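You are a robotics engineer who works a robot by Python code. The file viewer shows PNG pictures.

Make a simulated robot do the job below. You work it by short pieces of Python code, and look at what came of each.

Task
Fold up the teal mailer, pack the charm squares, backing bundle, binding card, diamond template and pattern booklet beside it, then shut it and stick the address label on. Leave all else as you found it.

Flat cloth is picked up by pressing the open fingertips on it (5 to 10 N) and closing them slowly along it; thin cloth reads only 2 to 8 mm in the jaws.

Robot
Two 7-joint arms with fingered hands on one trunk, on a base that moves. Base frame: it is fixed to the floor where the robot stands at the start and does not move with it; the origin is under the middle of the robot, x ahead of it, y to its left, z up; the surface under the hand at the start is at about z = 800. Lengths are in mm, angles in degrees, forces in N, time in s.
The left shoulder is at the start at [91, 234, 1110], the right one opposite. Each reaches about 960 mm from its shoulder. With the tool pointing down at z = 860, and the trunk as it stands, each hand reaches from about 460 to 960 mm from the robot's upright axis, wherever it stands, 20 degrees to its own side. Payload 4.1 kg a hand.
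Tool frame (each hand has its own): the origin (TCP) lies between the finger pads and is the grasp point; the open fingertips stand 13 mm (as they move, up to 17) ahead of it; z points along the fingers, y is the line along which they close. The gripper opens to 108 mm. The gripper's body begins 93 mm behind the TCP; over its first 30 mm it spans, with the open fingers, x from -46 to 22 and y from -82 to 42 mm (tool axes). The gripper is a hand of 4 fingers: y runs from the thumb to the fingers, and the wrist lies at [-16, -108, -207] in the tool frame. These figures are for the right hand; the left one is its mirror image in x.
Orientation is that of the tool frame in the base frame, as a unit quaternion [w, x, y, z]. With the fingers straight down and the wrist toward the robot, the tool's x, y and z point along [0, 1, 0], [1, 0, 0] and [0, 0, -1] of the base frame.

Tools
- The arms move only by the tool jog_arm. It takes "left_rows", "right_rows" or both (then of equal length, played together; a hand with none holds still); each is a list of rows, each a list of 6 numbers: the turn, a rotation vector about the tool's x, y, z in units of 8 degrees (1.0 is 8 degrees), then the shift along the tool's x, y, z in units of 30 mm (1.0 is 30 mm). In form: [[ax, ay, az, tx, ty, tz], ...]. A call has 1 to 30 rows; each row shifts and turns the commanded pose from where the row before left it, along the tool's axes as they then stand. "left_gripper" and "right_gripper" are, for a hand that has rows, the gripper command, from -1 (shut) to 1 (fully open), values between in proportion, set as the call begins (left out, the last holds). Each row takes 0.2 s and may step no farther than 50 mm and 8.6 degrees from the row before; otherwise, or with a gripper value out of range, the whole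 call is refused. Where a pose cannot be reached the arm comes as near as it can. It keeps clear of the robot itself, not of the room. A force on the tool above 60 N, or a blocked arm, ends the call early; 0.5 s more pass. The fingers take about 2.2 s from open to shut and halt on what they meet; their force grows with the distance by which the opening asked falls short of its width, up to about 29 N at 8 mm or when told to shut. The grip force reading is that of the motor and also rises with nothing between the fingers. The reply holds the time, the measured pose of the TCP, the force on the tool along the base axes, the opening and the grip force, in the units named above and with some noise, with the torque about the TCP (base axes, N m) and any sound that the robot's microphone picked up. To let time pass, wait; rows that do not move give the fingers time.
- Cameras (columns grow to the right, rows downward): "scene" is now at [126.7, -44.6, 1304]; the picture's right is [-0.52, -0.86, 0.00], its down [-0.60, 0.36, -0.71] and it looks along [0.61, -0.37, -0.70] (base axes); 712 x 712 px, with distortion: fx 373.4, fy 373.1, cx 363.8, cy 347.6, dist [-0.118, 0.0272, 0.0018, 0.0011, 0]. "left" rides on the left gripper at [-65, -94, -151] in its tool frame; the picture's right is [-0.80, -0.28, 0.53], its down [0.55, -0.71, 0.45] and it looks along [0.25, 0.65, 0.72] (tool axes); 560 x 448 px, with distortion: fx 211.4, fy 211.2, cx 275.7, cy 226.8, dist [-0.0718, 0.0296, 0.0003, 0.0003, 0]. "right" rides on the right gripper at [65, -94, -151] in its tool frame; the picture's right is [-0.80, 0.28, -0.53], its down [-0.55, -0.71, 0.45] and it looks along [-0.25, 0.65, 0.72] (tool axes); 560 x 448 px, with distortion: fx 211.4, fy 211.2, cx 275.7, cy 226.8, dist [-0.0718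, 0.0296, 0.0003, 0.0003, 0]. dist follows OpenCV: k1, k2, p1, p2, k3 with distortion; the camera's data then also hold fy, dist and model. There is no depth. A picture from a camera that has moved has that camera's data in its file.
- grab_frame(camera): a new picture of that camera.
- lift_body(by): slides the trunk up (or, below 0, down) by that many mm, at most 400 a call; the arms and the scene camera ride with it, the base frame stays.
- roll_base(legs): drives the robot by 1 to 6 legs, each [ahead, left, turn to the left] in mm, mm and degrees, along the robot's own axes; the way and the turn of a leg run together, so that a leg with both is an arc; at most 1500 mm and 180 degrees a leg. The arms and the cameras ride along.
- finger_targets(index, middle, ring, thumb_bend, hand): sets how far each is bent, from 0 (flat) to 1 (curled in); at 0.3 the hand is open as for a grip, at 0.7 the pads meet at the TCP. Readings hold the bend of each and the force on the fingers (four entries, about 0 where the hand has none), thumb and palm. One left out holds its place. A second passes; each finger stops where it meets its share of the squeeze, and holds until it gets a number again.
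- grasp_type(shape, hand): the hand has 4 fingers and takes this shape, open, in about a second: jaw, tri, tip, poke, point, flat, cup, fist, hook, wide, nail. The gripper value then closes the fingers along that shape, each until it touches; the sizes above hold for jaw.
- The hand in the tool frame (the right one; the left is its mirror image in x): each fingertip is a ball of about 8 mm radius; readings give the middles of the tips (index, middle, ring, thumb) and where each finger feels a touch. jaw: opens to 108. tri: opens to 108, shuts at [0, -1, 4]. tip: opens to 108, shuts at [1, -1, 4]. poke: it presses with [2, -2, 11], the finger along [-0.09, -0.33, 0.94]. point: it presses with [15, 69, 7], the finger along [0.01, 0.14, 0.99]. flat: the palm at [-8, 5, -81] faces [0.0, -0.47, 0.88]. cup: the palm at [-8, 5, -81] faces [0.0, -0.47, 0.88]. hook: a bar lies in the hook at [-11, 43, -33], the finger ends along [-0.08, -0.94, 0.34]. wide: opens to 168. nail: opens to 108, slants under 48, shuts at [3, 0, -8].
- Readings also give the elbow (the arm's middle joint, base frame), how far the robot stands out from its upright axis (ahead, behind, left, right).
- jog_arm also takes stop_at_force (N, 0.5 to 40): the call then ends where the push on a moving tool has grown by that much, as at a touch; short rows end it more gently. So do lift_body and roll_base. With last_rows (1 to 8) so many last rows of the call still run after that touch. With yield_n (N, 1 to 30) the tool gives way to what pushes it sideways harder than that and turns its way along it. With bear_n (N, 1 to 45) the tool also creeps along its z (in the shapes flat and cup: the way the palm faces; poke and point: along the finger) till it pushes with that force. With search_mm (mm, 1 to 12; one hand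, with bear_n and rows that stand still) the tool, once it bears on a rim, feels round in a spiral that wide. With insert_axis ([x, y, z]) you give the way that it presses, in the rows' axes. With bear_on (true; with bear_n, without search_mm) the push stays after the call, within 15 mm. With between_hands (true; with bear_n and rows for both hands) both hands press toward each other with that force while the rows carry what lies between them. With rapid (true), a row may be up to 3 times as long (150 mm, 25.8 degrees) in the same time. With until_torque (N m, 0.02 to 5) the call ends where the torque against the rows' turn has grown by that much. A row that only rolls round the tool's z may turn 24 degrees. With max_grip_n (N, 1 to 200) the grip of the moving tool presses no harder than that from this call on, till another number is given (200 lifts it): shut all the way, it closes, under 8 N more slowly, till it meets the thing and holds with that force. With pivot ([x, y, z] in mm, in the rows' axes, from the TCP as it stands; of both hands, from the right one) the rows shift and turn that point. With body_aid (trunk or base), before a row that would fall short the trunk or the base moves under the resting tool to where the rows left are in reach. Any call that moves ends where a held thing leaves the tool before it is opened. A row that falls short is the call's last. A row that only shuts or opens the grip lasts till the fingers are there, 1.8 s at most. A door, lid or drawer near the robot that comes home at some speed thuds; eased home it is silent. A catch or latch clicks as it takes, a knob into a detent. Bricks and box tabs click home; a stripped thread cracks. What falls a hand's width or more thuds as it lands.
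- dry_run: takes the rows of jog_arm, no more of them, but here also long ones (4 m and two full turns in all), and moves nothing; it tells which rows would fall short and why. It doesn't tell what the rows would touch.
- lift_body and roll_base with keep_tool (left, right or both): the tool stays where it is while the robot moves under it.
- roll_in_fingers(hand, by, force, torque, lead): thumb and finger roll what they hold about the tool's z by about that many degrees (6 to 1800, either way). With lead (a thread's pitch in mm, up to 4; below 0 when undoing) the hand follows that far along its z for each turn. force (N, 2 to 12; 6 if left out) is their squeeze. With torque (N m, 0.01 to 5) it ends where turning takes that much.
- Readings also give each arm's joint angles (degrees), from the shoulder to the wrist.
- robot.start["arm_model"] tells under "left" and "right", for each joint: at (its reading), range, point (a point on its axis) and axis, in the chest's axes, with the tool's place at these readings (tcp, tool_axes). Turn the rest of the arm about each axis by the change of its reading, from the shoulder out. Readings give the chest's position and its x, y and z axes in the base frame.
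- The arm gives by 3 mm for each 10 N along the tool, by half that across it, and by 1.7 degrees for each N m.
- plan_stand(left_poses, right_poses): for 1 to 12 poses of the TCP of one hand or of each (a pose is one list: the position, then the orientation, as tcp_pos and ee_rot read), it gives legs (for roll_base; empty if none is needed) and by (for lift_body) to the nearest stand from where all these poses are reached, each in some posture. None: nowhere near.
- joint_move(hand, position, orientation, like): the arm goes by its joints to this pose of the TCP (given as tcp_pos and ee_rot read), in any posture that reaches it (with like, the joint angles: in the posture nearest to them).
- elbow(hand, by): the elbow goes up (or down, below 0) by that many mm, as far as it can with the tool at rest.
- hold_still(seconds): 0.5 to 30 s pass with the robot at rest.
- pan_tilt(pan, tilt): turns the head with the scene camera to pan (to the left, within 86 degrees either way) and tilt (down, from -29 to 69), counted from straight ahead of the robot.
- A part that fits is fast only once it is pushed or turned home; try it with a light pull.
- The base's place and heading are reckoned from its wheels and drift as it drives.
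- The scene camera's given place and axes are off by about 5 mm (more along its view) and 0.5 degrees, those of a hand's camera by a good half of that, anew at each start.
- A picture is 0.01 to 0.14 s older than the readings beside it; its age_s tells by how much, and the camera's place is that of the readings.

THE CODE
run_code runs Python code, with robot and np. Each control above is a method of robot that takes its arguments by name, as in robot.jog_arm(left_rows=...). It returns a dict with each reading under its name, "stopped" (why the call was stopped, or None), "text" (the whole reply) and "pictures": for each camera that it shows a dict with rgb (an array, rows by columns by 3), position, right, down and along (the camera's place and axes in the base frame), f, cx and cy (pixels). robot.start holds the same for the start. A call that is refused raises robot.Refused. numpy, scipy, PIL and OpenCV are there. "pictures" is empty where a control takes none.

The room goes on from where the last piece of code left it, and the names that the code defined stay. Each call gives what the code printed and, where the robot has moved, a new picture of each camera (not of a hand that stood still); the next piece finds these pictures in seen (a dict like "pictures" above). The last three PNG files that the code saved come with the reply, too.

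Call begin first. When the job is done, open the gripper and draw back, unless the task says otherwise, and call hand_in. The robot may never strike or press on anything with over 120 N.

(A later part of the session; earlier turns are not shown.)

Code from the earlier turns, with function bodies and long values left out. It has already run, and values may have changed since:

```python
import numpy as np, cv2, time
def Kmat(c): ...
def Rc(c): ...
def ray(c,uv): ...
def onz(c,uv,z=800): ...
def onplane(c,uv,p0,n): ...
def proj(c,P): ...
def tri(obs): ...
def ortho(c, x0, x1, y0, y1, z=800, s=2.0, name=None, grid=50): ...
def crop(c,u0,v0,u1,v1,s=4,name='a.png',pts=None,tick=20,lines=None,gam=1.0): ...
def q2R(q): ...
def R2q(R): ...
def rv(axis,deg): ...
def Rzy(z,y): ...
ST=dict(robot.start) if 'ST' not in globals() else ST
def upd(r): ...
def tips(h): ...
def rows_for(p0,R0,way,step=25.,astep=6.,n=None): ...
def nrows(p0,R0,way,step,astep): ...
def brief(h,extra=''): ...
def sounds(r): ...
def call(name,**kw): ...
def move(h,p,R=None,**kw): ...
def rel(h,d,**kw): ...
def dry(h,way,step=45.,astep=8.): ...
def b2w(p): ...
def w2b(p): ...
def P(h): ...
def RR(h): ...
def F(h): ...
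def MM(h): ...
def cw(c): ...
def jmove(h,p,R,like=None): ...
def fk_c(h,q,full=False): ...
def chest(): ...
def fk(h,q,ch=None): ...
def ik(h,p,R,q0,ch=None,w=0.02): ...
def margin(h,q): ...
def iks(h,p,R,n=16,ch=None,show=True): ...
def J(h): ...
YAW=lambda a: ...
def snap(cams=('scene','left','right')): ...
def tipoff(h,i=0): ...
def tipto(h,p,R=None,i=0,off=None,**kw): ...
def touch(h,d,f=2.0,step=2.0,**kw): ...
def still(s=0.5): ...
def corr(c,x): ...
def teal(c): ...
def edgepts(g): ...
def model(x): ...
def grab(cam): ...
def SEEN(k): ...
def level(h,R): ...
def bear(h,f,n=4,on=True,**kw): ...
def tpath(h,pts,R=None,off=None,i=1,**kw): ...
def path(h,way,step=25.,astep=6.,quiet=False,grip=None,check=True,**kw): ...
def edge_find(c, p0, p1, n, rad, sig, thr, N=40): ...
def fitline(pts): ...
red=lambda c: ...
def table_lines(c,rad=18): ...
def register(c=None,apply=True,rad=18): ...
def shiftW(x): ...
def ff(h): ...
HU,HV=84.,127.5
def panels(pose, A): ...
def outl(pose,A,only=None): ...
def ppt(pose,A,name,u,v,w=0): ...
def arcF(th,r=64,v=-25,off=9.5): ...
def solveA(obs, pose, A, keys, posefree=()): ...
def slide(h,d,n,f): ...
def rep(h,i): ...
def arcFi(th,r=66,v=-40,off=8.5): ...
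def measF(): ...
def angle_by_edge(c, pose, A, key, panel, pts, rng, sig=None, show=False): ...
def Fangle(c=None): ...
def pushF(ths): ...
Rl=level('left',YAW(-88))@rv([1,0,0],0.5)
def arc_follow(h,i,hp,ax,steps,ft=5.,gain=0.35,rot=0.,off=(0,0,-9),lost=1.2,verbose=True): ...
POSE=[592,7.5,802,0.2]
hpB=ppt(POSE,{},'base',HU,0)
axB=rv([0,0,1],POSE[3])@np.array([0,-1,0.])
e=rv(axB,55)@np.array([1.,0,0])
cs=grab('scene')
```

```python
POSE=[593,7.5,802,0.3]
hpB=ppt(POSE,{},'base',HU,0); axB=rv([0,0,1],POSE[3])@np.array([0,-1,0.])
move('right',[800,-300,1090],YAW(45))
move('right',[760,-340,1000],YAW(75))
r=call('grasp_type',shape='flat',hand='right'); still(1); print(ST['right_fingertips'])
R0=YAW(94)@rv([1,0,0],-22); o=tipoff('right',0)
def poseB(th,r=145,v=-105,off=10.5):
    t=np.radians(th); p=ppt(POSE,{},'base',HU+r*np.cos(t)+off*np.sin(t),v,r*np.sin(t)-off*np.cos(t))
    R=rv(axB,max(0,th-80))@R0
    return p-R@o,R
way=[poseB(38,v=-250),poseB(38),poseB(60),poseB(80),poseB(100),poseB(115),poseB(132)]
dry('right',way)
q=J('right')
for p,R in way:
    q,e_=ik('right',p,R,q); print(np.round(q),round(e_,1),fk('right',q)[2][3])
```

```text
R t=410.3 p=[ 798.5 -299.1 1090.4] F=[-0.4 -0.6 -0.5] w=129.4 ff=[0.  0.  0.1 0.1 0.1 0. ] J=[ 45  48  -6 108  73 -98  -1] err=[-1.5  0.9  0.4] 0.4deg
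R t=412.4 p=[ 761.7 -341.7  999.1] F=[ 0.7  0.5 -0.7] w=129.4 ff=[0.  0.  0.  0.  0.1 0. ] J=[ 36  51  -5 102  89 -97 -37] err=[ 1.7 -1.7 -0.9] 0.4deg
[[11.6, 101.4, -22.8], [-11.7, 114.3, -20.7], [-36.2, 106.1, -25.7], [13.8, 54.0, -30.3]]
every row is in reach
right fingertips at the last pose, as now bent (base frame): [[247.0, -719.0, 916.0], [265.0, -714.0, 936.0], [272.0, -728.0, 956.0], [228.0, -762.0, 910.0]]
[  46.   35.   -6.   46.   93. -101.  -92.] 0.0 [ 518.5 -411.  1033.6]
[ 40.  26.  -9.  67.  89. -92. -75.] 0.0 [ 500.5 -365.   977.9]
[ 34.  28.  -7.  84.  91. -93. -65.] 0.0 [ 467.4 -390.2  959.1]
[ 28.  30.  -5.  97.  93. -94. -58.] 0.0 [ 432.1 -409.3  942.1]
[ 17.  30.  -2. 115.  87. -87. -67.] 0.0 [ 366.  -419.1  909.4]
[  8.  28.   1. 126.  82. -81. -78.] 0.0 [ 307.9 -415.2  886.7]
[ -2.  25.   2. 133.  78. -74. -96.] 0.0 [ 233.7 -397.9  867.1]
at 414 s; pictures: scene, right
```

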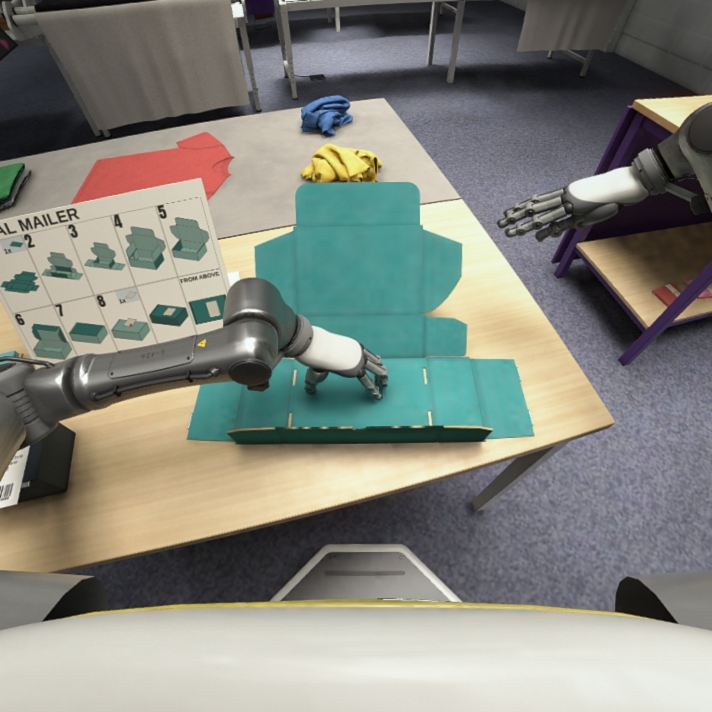

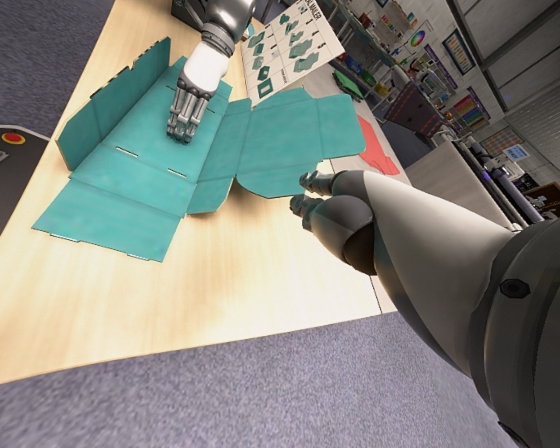

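```python
rel('left',[0,0,30],step=10)
move('left',[575,150,860],Rl,grip=0.48)
move('left',[562,243,850],Rl); 
Rl=level('left',YAW(-88))@rv([1,0,0],0.7)
move('left',[562,243,821],Rl,step=10); bear('left',16); print(tips('left'),b2w(ST['left_elbow']))
path('right',[poseB(37,v=-270)],step=20)
path('right',[poseB(37,v=-200),poseB(37)],step=12); print(tips('right'),b2w(ST['right_elbow']))
```

```text
L t=416.0 p=[600.5  33.3 837.9] F=[-0.2  0.6  0.3] w=107.6 ff=[0.  0.  0.  0.  0.1 0. ] J=[ 41  45 -62 129  62 -60  -6] err=[ 0.9 -1.2 -5.3] 0.0deg
L t=417.5 p=[573.3 151.9 860.3] F=[ 0.2 -0.6 -0.2] w=79.1 ff=[0.  0.1 0.1 0.  0.  0. ] J=[ 36  65 -56 138  73 -54 -16] err=[-1.7  1.9  0.3] 0.2deg
L t=418.8 p=[564.1 243.4 849. ] F=[ 0.9  0.3 -0.7] w=79.2 ff=[0.  0.  0.1 0.  0.  0.1] J=[ 30  78 -53 136  86 -47 -34] err=[ 2.1  0.4 -1. ] 0.1deg
L t=419.9 p=[560.9 243.5 821.8] F=[-0.6 -0.2 -0.3] w=79.2 ff=[0.  0.  0.  0.  0.1 0. ] J=[ 28  76 -54 134  83 -46 -34] err=[-1.1  0.5  0.8] 0.2deg
L t=421.2 p=[561.1 240.2 814.2] F=[-0.6  1.7 17.7] w=78.1 ff=[5.2 7.7 0.  0.  5.3 0.1] J=[ 27  75 -55 133  82 -45 -35] 
[[554.5 192.3 810.1]
 [573.5 194.8 811.1]
 [589.4 192.3 814.9]
 [564.7 288.8 810.6]] [ 348.8  590.7 1126.6]
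R t=423.9 p=[ 816.5 -344.7  821.6] F=[-0.  -0.1 -1.2] w=0.0 ff=[0.  0.  0.  0.  0.1 0. ] J=[  48   37   -9   41   95 -102  -96] err=[-1.6  1.2 -0.2] 0.1deg
R t=427.8 p=[ 817.6 -182.9  821.5] F=[0.6 0.3 0.9] w=0.0 ff=[0.  0.  0.  0.1 0.  0.1] J=[ 40  27 -11  68  91 -91 -76] err=[ 0.4 -2.  -0.3] 0.2deg
[[ 799.4  -98.7  879.5]
 [ 822.1  -84.1  883.6]
 [ 847.3  -91.8  885.1]
 [ 801.  -145.3  869.8]] [ 498.5 -372.6  977.1]
at 428 s; pictures: scene, right, left
```

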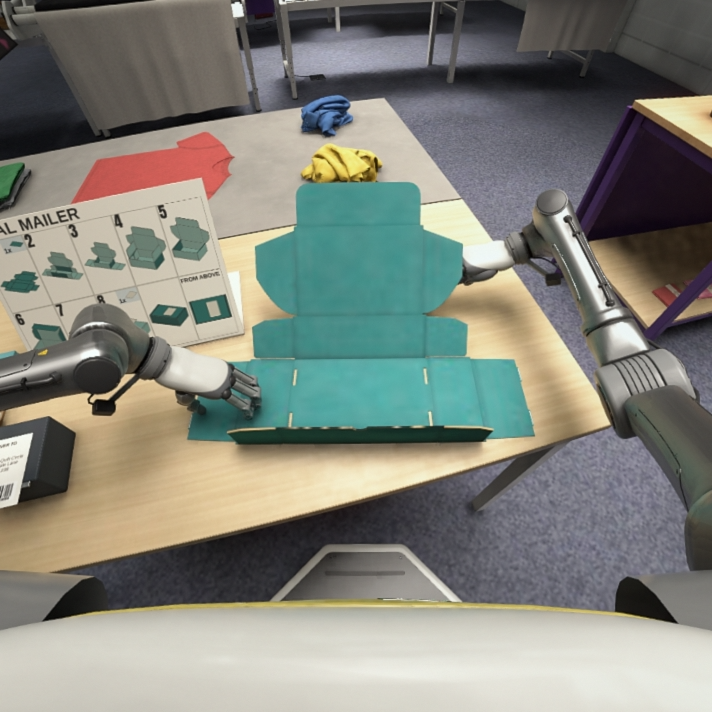

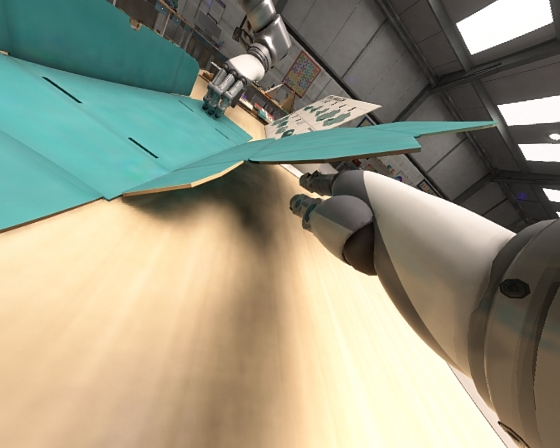

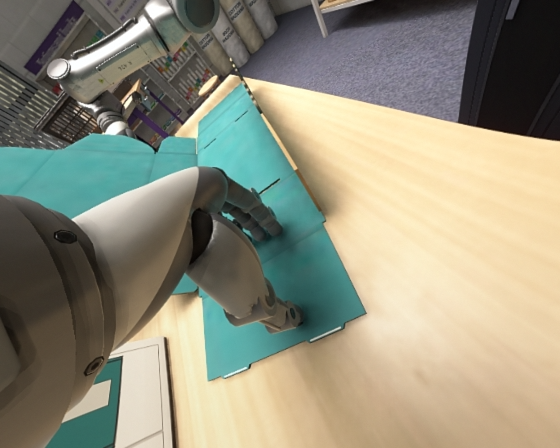

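```python
for th in(50,62,75,90,105):
    path('right',[poseB(th)],step=8,astep=4,quiet=True); print(th,tips('right')[0],F('right'),ff('right'),ff('left'))
cr=grab('right'); cs=grab('scene')
crop(cr,0,0,560,448,2,'a.png',lines=outl(POSE,{'F':89,'B':104,'lid':2}),tick=50)
```

```text
50 [776.9 -96.1 908.9] [ 0.1 -0.1 -0.7] [0.6 0.1 0.1 0.  0.  0. ] [11.2  0.7  0.   0.   4.4  0. ]
62 [753.6 -94.9 932.1] [0.6 0.5 0.2] [0.6 0.  0.1 0.  0.1 0. ] [10.8  0.7  0.   0.1  4.6  0. ]
75 [722.7 -97.3 940.8] [ 2.  -0.8  0. ] [1.  0.1 0.  0.1 0.1 0. ] [10.3  0.8  0.   0.   4.6  0. ]
90 [688.  -93.2 956.3] [ 1.  -0.3 -1. ] [1.4 0.  0.  0.  0.1 0.1] [10.1  1.2  0.1  0.   4.6  0. ]
105 [645.5 -95.4 954. ] [1.1 0.2 0.2] [1.1 0.  0.1 0.  0.1 0. ] [10.2  1.3  0.   0.   4.2  0.1]
at 435 s; pictures: scene, right, a.png
```

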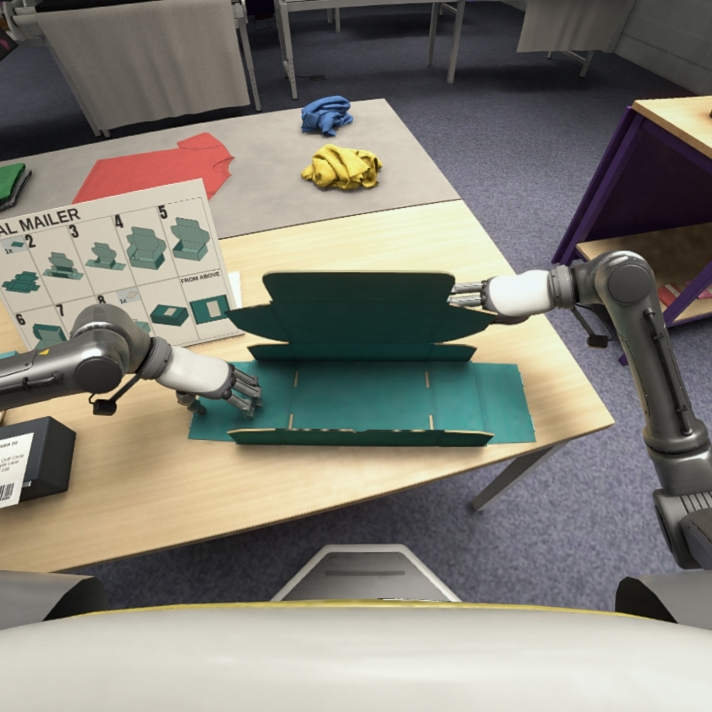

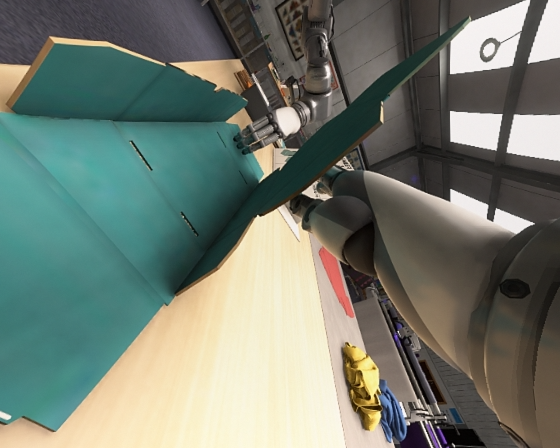

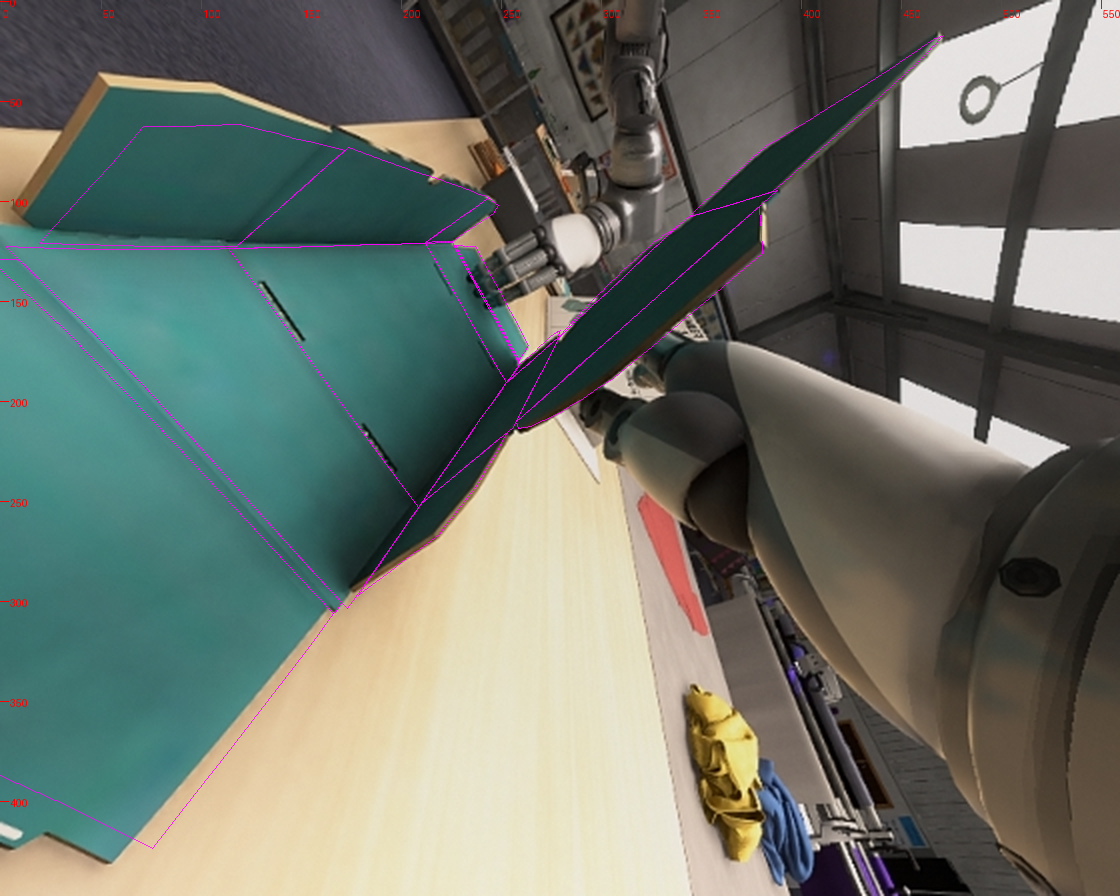

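```python
POSE,A=solveA([(cr,'eFR',(-87,-204),(14,110)),(cr,'eBR',(87,-204),(175,294)),(cr,'iR',(78,-298),(53,428)),(cr,'base',(44,-121),(190,223)),(cr,'base',(-44,-121),(140,155)),(cr,'wR',(298,-189.5),(380,102)),(cr,'B',(168,-124),(256,213)),(cr,'eFR',(-148,-204),(55,43))],POSE,{'F':89,'B':104,'lid':2},['B','lid','F'],(0,1,3))
POSE=POSE[:4]; hpB=ppt(POSE,{},'base',HU,0); axB=rv([0,0,1],POSE[3])@np.array([0,-1,0.])
for th in(115,123,130):
    path('right',[poseB(th)],step=8,astep=4,quiet=True); print(th,tips('right')[0],F('right'),ff('right'),ff('left'))
cr=grab('right')
crop(cr,0,0,560,448,2,'a.png',lines=outl(POSE,{'F':89,'B':128,'lid':4}),tick=50)
for th in(115,100,90,80):
    path('right',[poseB(th)],step=8,astep=4,quiet=True); print(th,tips('right')[0],F('right'),ff('right'),ff('left'))
still(1);cr=grab('right')
crop(cr,0,0,560,448,2,'b.png',lines=outl(POSE,{'F':89,'B':90,'lid':0}),tick=50)
```

```text
{'B': 103.5, 'lid': 5.6, 'F': 85.4} [592.8   6.2 802.   -1.4   0.    0. ] res [-3.   0.9 -2.6  1.7 -0.7 -1.3 -0.9  0.2  2.1  0.9 -7.7  6.3 -1.7 -1.3  1.4 -1.1]
115 [620.2 -99.5 939.2] [ 0.6 -0.5  1.8] [1.4 0.1 0.  0.  0.  0. ] [9.8 1.3 0.1 0.  4.1 0. ]
123 [ 598.4 -101.   933.1] [ 1.4 -0.2 -0.4] [1.4 0.  0.  0.  0.1 0. ] [9.9 1.3 0.  0.1 4.6 0. ]
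130 [583.7 -96.4 922.5] [ 0.  -0.4  1.7] [1.6 0.  0.  0.  0.  0. ] [10.   1.3  0.1  0.   4.2  0. ]
115 [619.9 -99.4 940.4] [ 0.  -0.9  0.7] [0.6 0.1 0.1 0.1 0.  0.1] [9.5 1.4 0.1 0.  4.1 0. ]
100 [655.9 -99.6 948.2] [ 0.4  0.6 -0.1] [0.4 0.1 0.  0.1 0.1 0. ] [9.7 1.4 0.  0.  3.8 0. ]
90 [ 681.  -101.6  950.6] [ 0.1 -0.7 -0.5] [0.4 0.  0.  0.  0.1 0.1] [9.7 1.4 0.  0.  3.8 0.1]
80 [ 708.4 -100.3  945.5] [-0.7  0.6 -0.3] [0.  0.1 0.  0.1 0.  0. ] [9.8 1.4 0.1 0.  3.9 0. ]
at 444 s; pictures: scene, right, a.png, b.png
```

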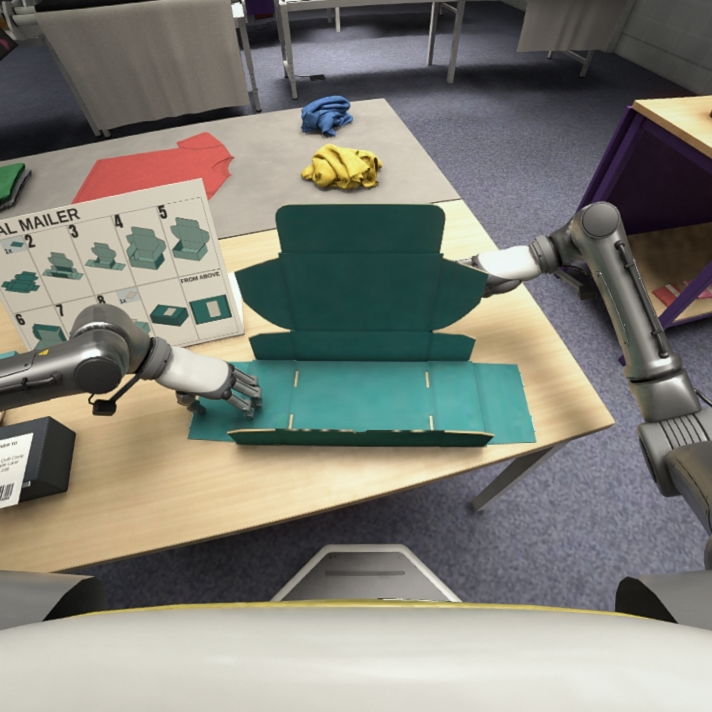

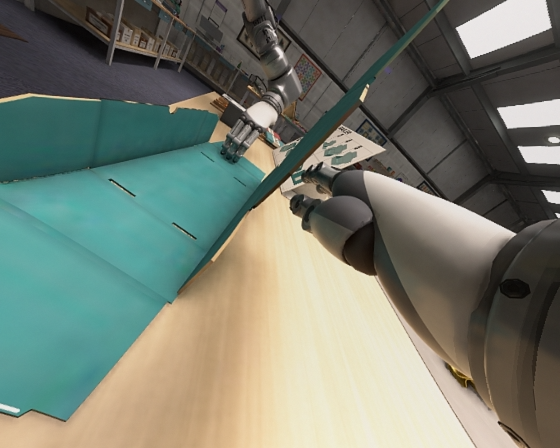

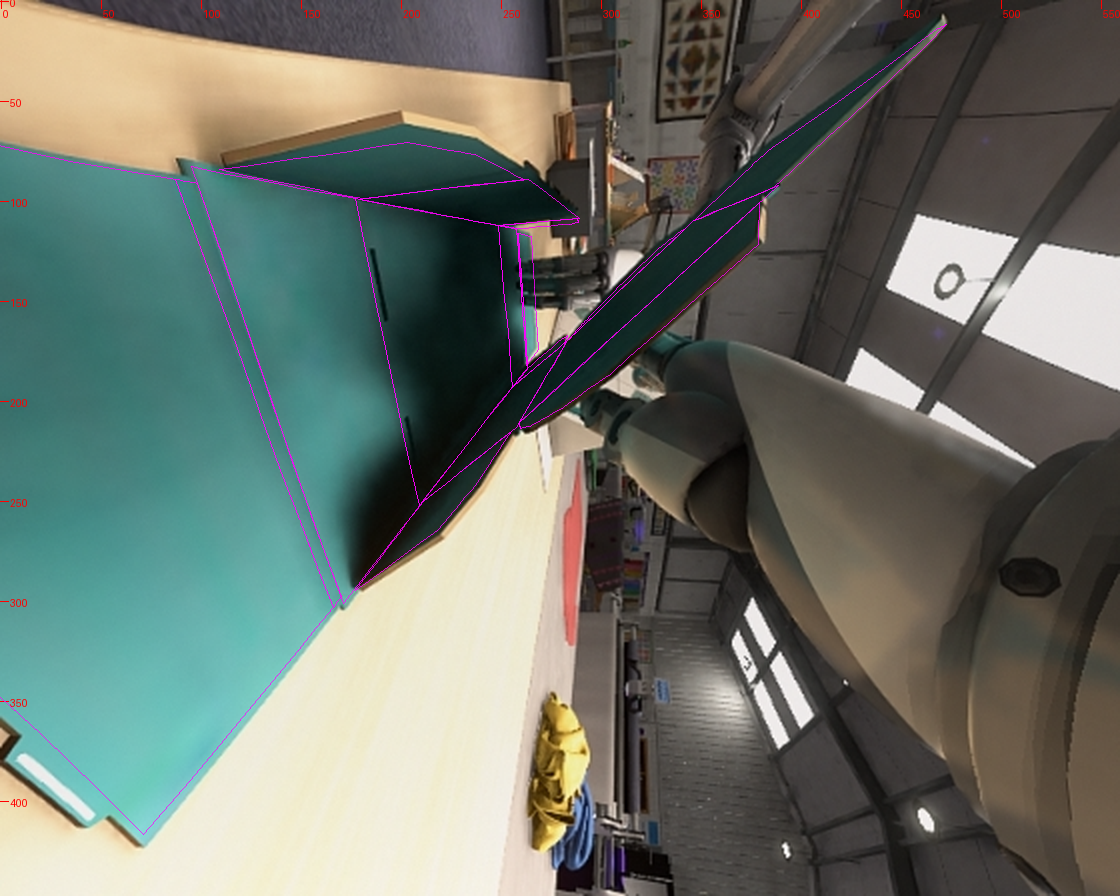

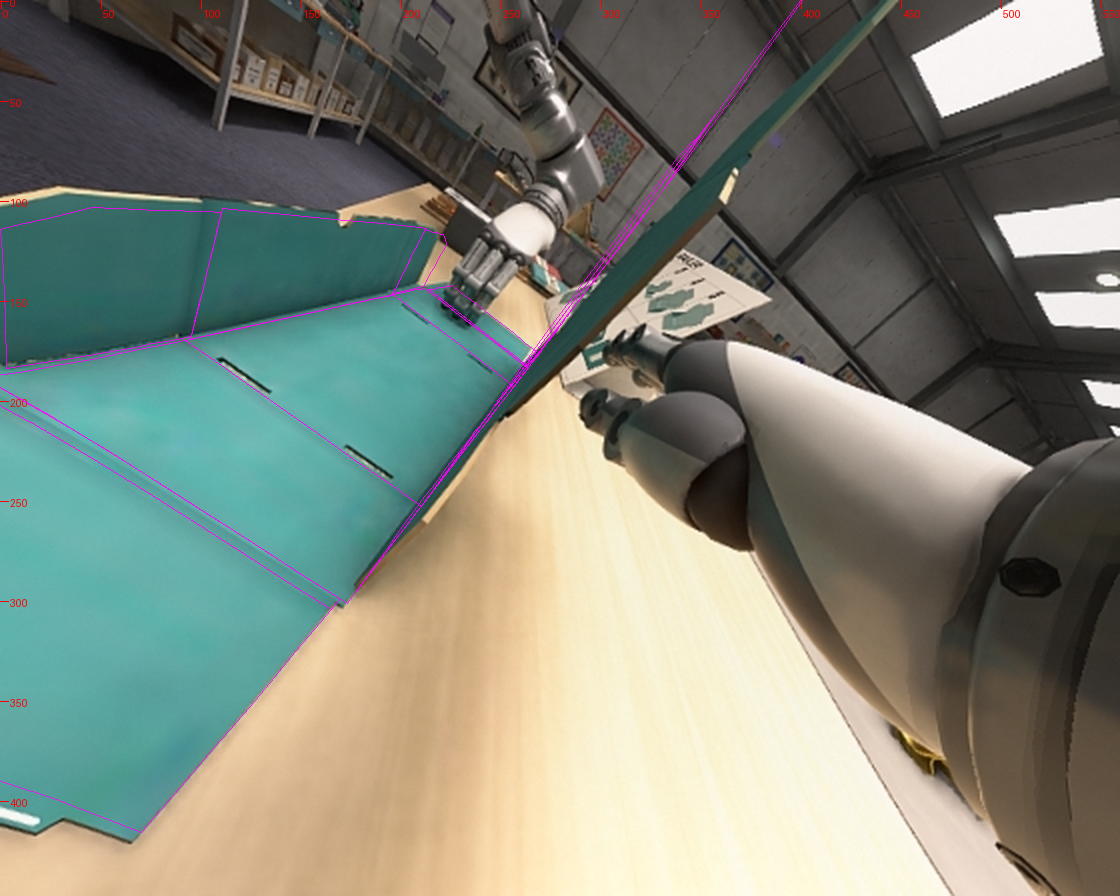

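```python
path('right',[poseB(th) for th in(90,100,110,120,130,137)],step=8,astep=4); still(2.5); print(ff('right'))
path('right',[poseB(th) for th in(130,120,110,100,90,80)],step=8,astep=4)
still(2);cr=grab('right')
crop(cr,0,0,560,448,2,'b.png',lines=outl(POSE,{'F':86,'B':90,'lid':0}),tick=50)
cs=grab('scene');crop(cs,170,190,560,460,3,'a.png',lines=outl(POSE,{'F':86,'B':90,'lid':0}))
```

```text
R t=447.6 p=[ 634.6 -183.7  894. ] F=[1.6 0.3 1.7] w=0.0 ff=[1.5 0.1 0.  0.  0.  0. ] J=[ -6  29  -1 136  77 -66 -99] err=[1.  0.2 1.3] 0.5deg
[0.9 0.  0.1 0.  0.  0. ]
R t=453.7 p=[ 727.5 -186.   882.6] F=[ 0.   0.  -0.1] w=103.3 ff=[0.1 0.  0.  0.1 0.  0.1] J=[ 28  34  -8  99  96 -90 -58] err=[ 0.2  0.1 -1.2] 0.4deg
at 456 s; pictures: scene, b.png, a.png
```

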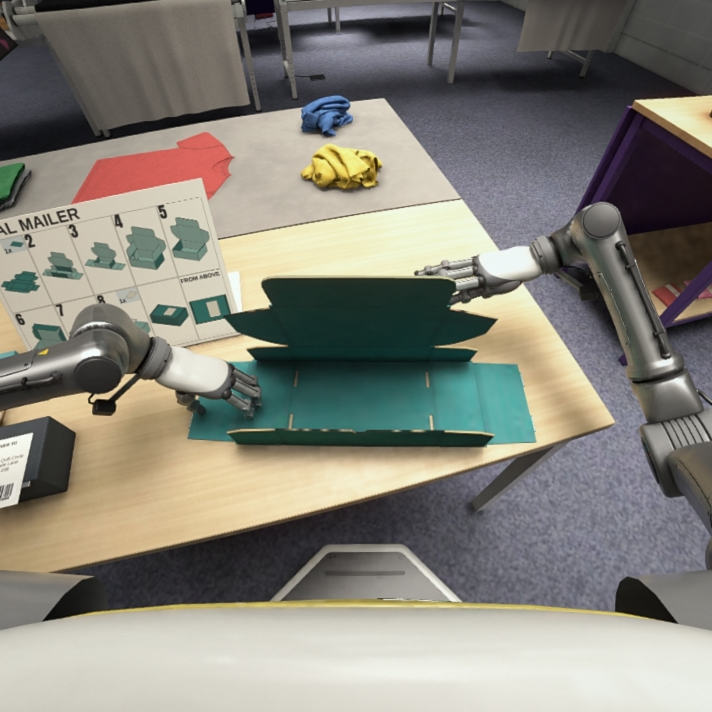

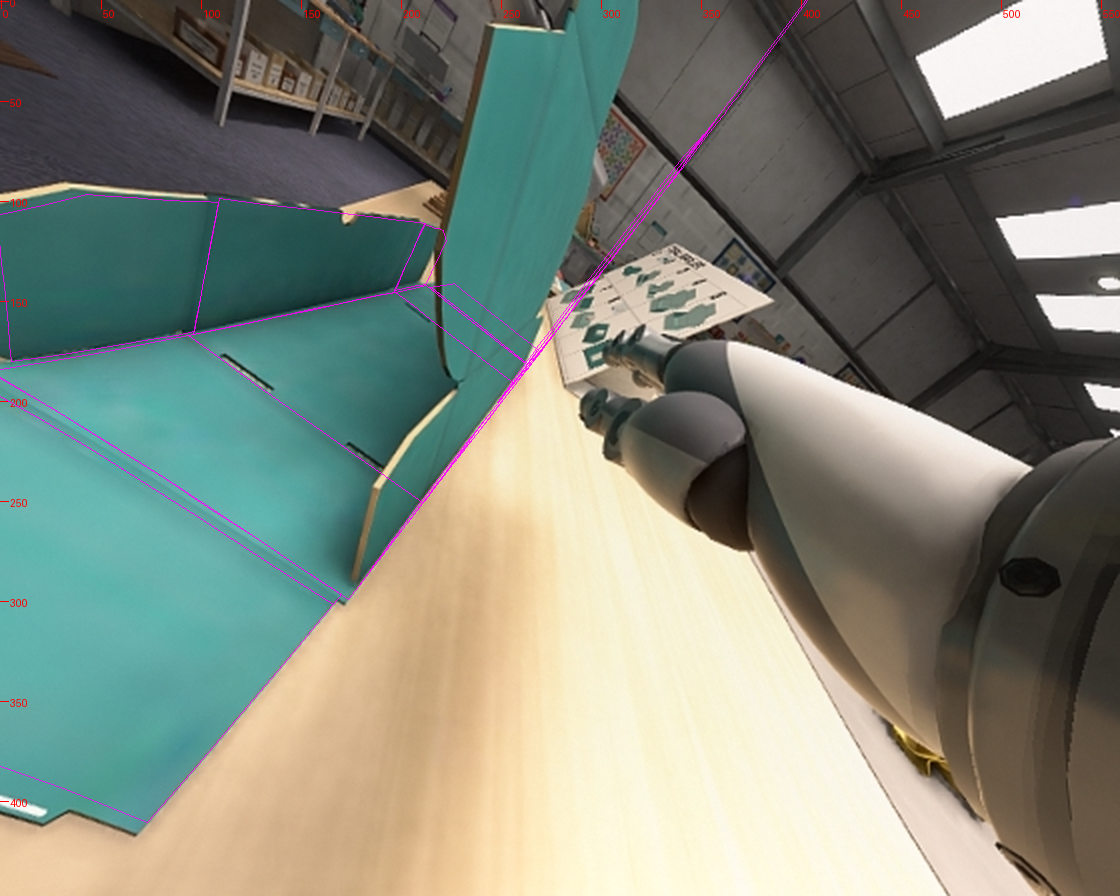

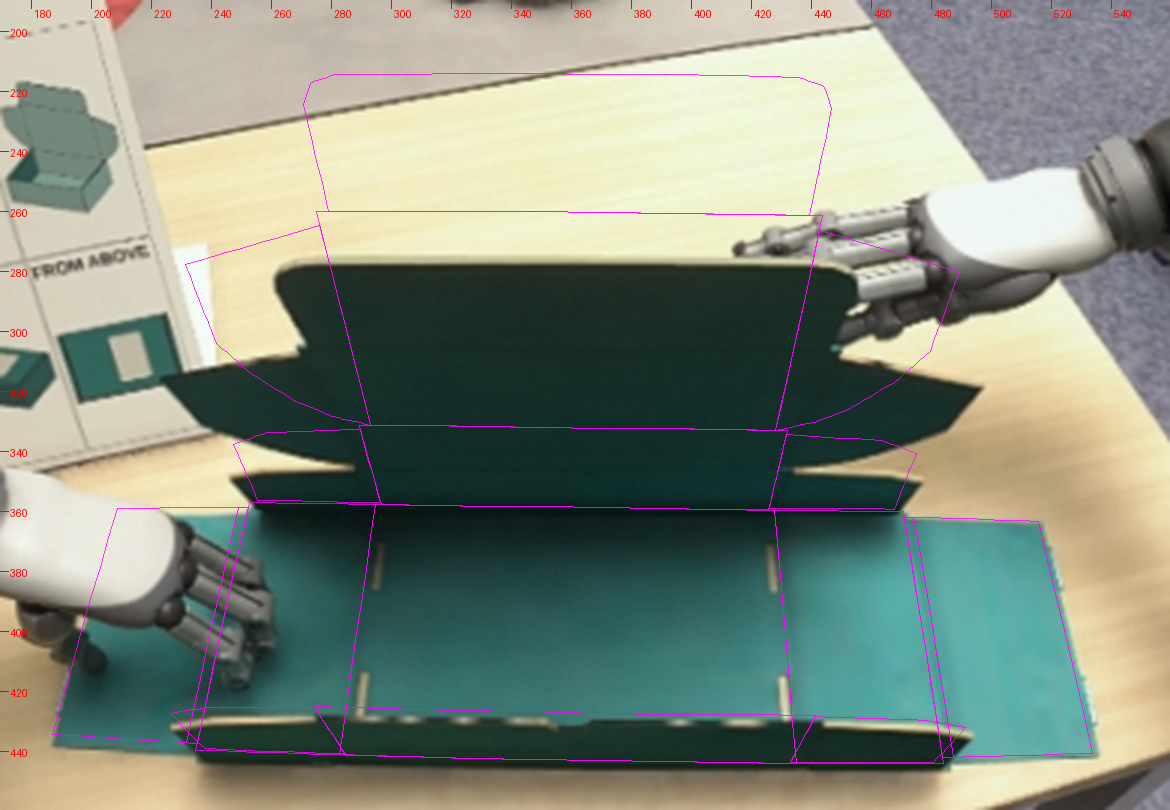

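```python
POSE=[590.5,6.5,802,-1.4]; hpB=ppt(POSE,{},'base',HU,0); axB=rv([0,0,1],POSE[3])@np.array([0,-1,0.])
R2=YAW(82)@rv([1,0,0],-18); o2=tipoff('right',2)
def poseBi(th,r=150,v=-95,off=9):
    t=np.radians(th); p=ppt(POSE,{},'base',HU+r*np.cos(t)-off*np.sin(t),v,r*np.sin(t)+off*np.cos(t))
    return p-R2@o2,R2
path('right',[poseB(80,v=-250)],step=20)
path('right',[poseBi(118,v=-250)],step=20)
path('right',[poseBi(118)],step=15)
for th in(108,100,92,86):
    path('right',[poseBi(th)],step=6,quiet=True); print(th,tips('right')[2],F('right'),ff('right'))
path('right',[poseBi(108)],step=8,quiet=True); still(1.5)
cr=grab('right')
crop(cr,0,0,560,448,2,'b.png',lines=outl(POSE,{'F':86,'B':95,'lid':0}),tick=50)
cs=grab('scene');crop(cs,170,190,560,460,3,'a.png',lines=outl(POSE,{'F':86,'B':95,'lid':0}))
```

```text
R t=458.4 p=[ 721.9 -330.4  882.9] F=[-0.1 -0.2 -0.1] w=103.3 ff=[0.1 0.  0.  0.  0.1 0. ] J=[  26   43    0   86  105 -100  -70] err=[ 0.5  0.4 -0.9] 0.3deg
R t=461.0 p=[ 540.8 -332.2  873.1] F=[0.6 0.4 0. ] w=103.3 ff=[0.1 0.  0.  0.  0.  0. ] J=[ -8  46  15 125 103 -88 -56] err=[-0.4 -1.7  0.1] 0.5deg
R t=464.1 p=[ 545.5 -175.2  872.6] F=[-0.6  0.1  0.2] w=103.3 ff=[0.  0.  0.  0.1 0.1 0. ] J=[ -1  36  -5 138  82 -81 -37] err=[ 0.5  0.4 -0.4] 0.1deg
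108 [616.7 -89.2 940.7] [-0.   1.1  0.3] [0.  0.1 0.  0.  0.  0. ]
100 [638.1 -89.  949.6] [ 0.1 -0.1 -0.3] [0.  0.1 0.1 0.  0.1 0.1]
92 [656.8 -91.5 952.1] [-0.5 -0.6 -0.2] [0.1 0.  0.2 0.  0.  0.1]
86 [672.4 -88.5 952.5] [-0.5 -0.7 -0.3] [0.1 0.  0.3 0.  0.  0. ]
at 472 s; pictures: scene, right, b.png, a.png
```

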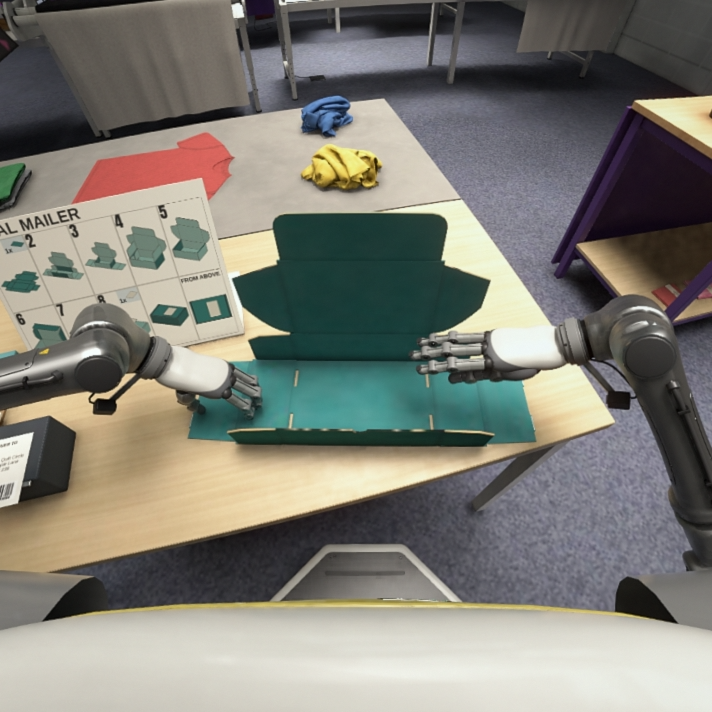

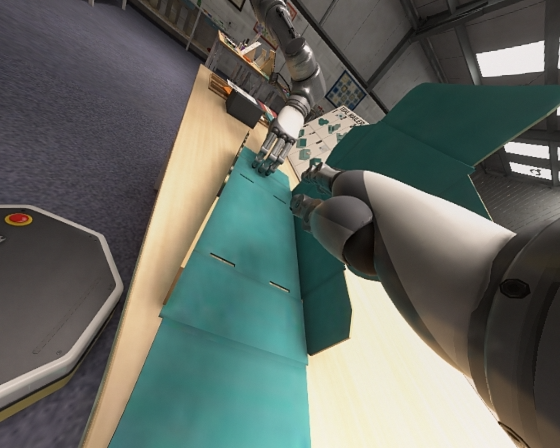

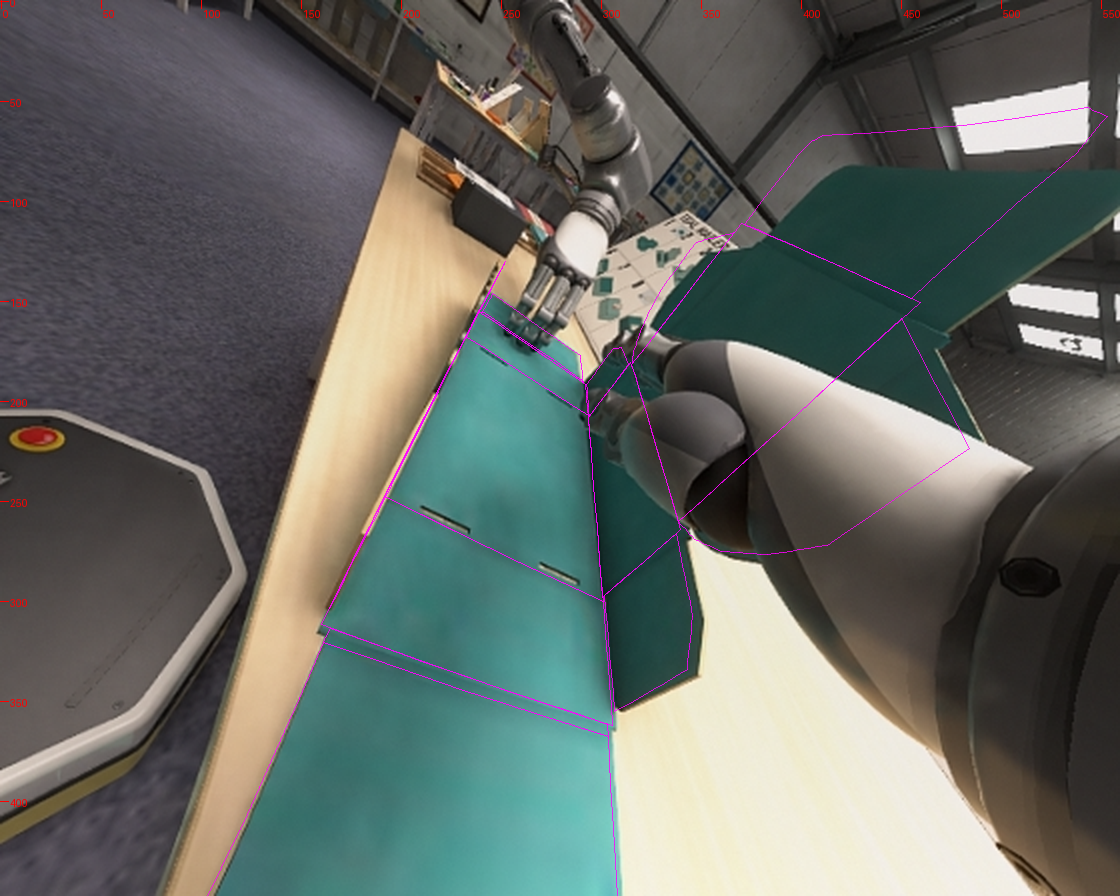

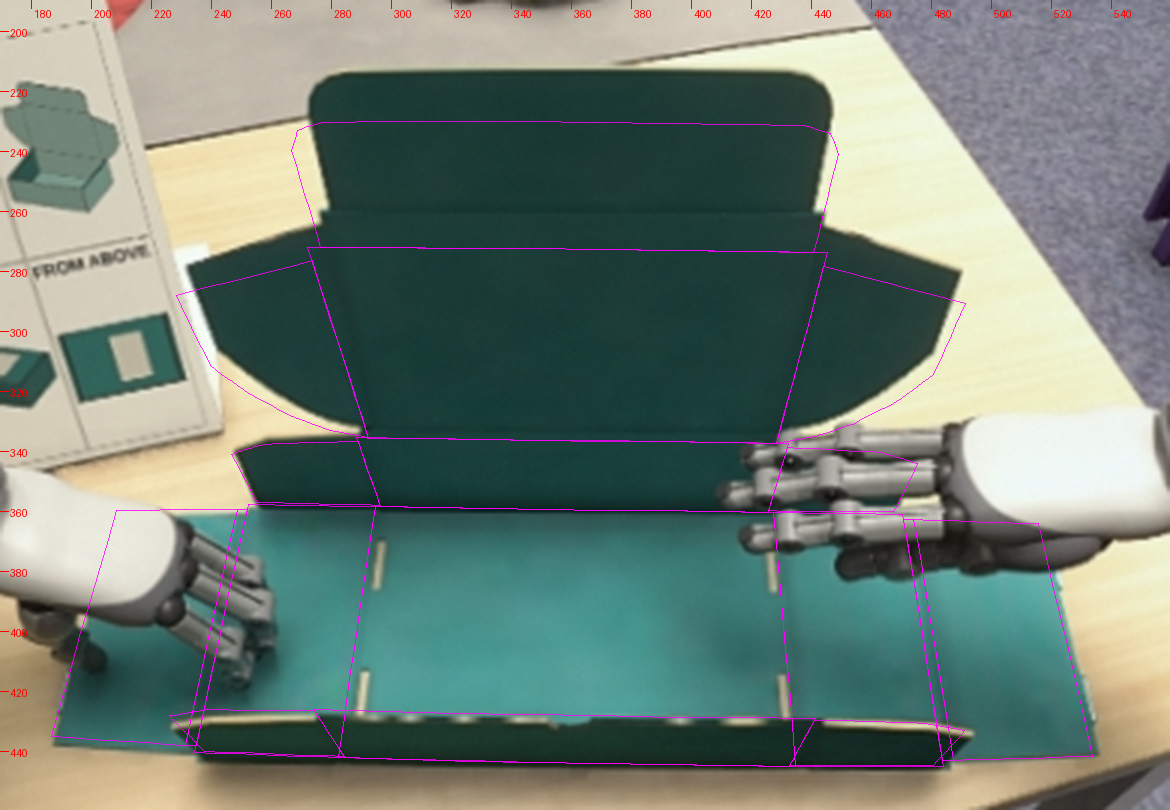

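```python
path('right',[poseBi(112,v=-260)],step=20)
rel('left',[0,0,130],step=20,grip=1.0)
Rl=level('left',YAW(-82))@rv([1,0,0],0.7)
move('left',[600,40,930],Rl); move('left',[600,30,821],Rl,step=15); bear('left',16); print(tips('left'))
R3=YAW(68)@rv([1,0,0],-5); o2=tipoff('right',2)
def poseF(th,r=62,v=-25,off=9.5): return arcF(th,r,v,off)-R3@o2,R3
p,_=poseF(65,v=-60)
way=[(p+[0,-100,90],R3),(p+[0,0,50],R3),poseF(68)]
r=dry('right',way+[poseF(t) for t in(90,110,134)])
```

```text
R t=474.4 p=[ 554.9 -340.8  879.5] F=[-0.7 -0.1 -0.5] w=103.3 ff=[0.1 0.  0.  0.  0.1 0.1] J=[ -6  47  15 123 104 -88 -56] err=[ 0.1  0.1 -1. ] 0.4deg
L t=476.5 p=[560.5 242.1 939.1] F=[ 0.2 -1.   0.2] w=106.2 ff=[0.  0.  0.  0.1 0.1 0. ] J=[ 36  85 -45 142  98 -50 -30] err=[-1.2  0.7 -6.4] 0.0deg
L t=478.8 p=[599.9  39.1 928.9] F=[ 0.2 -0.5  0.1] w=106.2 ff=[0.1 0.  0.  0.  0.1 0. ] J=[ 49  49 -58 137  65 -65   8] err=[-0.1 -0.9 -1.1] 0.4deg
L t=480.8 p=[599.7  29.2 821.5] F=[-0.6  0.3  0.2] w=106.2 ff=[0.  0.  0.  0.  0.1 0. ] J=[ 40  44 -65 128  53 -59   2] err=[-0.3 -0.8  0.5] 0.4deg
L t=481.8 p=[598.5  27.4 813.5] F=[-0.8  1.4 14.7] w=104.7 ff=[ 0.  12.3  0.   0.   2.2  0. ] J=[ 39  44 -65 127  52 -57   1] 
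[[598.2 -36.  811.3]
 [616.7 -31.5 812.6]
 [634.1 -30.  815.2]
 [597.2  89.5 810.4]]
right hand would fall short: row 1, 2, 3, 4, 5, 6 (row 1: joint 4 at its end (1 is at the shoulder); short by 104.0 mm and 11.0 degrees; another posture of the arm reaches the last pose; with body_aid the robot looks for a place from which the rows are in reach)
right fingertips at the last pose, as now bent (base frame): [[228.0, -586.0, 854.0], [250.0, -602.0, 850.0], [256.0, -626.0, 854.0], [185.0, -613.0, 853.0]]
at 482 s; pictures: scene, right, left
```

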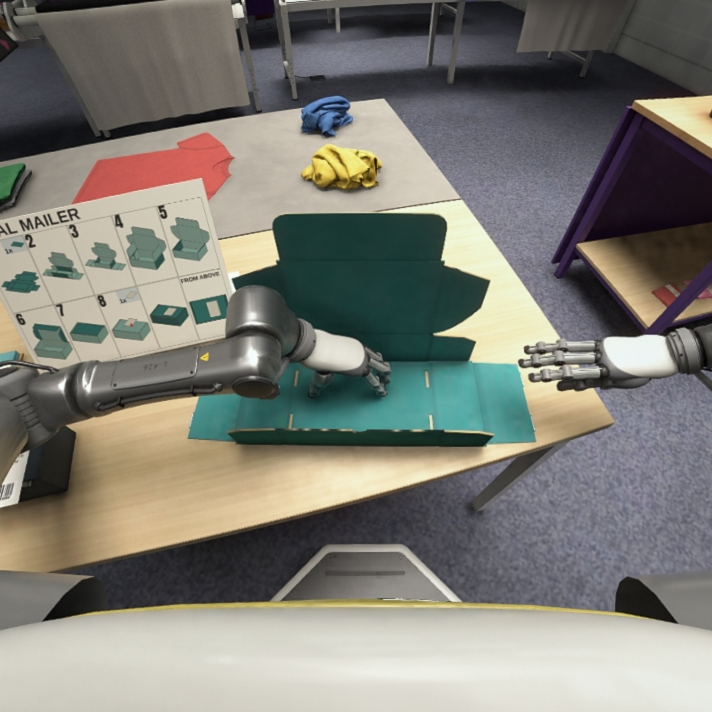

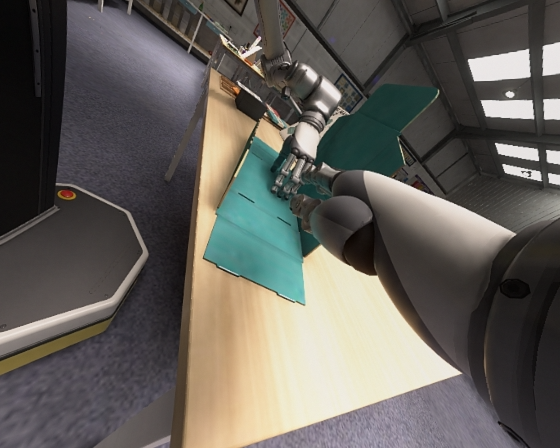

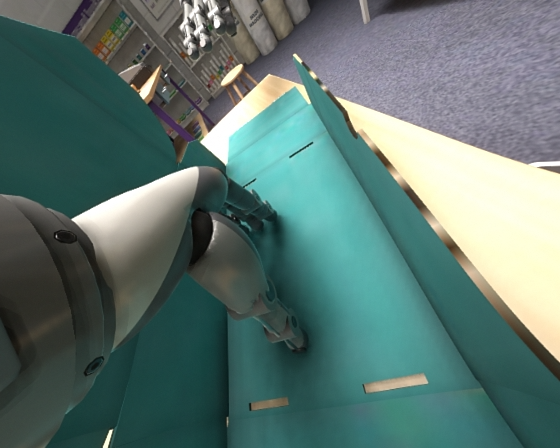

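```python
rel('left',[0,0,25],step=10)
r=call('roll_base',legs=[[-105,0,0]],keep_tool='both'); brief('left');brief('right'); still()
register()
move('left',[600,30,821],Rl,step=10); bear('left',16)
p,_=poseF(65,v=-60)
way=[(p+[40,-100,70],R3),(p+[0,0,50],R3),poseF(68)]
r=dry('right',way+[poseF(t) for t in(90,110,134)])
if 'every row' in r['text']:
    path('right',way,step=15)
    for th in(90,110,124,133):
        path('right',[poseF(th)],step=6,quiet=True); print(th,tips('right')[2],F('right'),ff('right'))
    still(0.5)
    path('right',[poseF(110),poseF(90),poseF(70)],step=8); still(1.0)
cl=grab('left')
crop(cl,200,40,560,448,2.5,'a.png',lines=[outl(POSE,{'F':a},['F'])[0][1:3] for a in(85,90,95,100)]+outl(POSE,{},['base']),tick=50)
```

```text
L t=482.8 p=[599.2  29.2 831.7] F=[-1.2  0.7 -0.2] w=105.8 ff=[0.  0.  0.1 0.  0.1 0. ] J=[ 41  45 -64 129  54 -59   3] err=[ 0.7  1.8 -6.8] 0.0deg
L t=485.9 p=[598.9  29.4 831.9] F=[ 0.2 -0.8  0.8] w=105.8 ff=[0.  0.  0.  0.1 0.1 0. ] J=[ 49  42 -62 112  68 -56 -10] 
R t=485.9 p=[ 556.  -340.7  878.8] F=[ 0.4 -0.7  0.1] w=103.3 ff=[0.  0.  0.1 0.1 0.  0. ] J=[ 10  46   6 107 101 -89 -58] 
register 47 31 [1.24, -0.42, 0.01] med 0.20
L t=487.2 p=[601.3  31.2 820.7] F=[-0.3  0.5  0.9] w=105.8 ff=[0.1 0.1 0.  0.  0.1 0.1] J=[ 48  41 -63 111  68 -55 -11] err=[ 1.3  1.2 -0.3] 0.3deg
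L t=488.1 p=[601.2  28.5 813.8] F=[-1.7  3.1 15.6] w=104.8 ff=[ 0.  12.8  0.   0.1  1.7  0. ] J=[ 48  41 -63 110  67 -53 -12] 
every row is in reach
right fingertips at the last pose, as now bent (base frame): [[229.0, -586.0, 852.0], [251.0, -601.0, 848.0], [257.0, -626.0, 852.0], [186.0, -612.0, 851.0]]
R t=494.7 p=[402.2 -96.  818.5] F=[-0.3 -0.3  0.2] w=103.3 ff=[0.  0.  0.  0.  0.  0.1] J=[  64   64 -118  138  -10  -33   72] err=[ 0.3  2.4 -1.5] 0.4deg
90 [495.4 -18.7 865.4] [-0.4 -1.6 -0.3] [0.1 0.  0.8 0.  0.  0. ]
110 [515.8 -17.  859.6] [-1.2  0.5  0.5] [0.1 0.  1.8 0.1 0.  0.1]
124 [529.1 -17.7 858.3] [-2.   0.6  0.2] [0.  0.1 2.9 0.  0.1 0. ]
133 [539.8 -16.1 853.9] [-4.  -0.1  1.9] [0.  0.1 4.  0.  0.  0.1]
R t=502.1 p=[405.2 -98.5 822.5] F=[ 0.2  0.  -0.9] w=103.3 ff=[0.  0.1 0.  0.  0.1 0. ] J=[  64   64 -117  139   -9  -33   71] err=[ 1.4 -0.1  1.5] 0.7deg
at 503 s; pictures: scene, right, a.png
```

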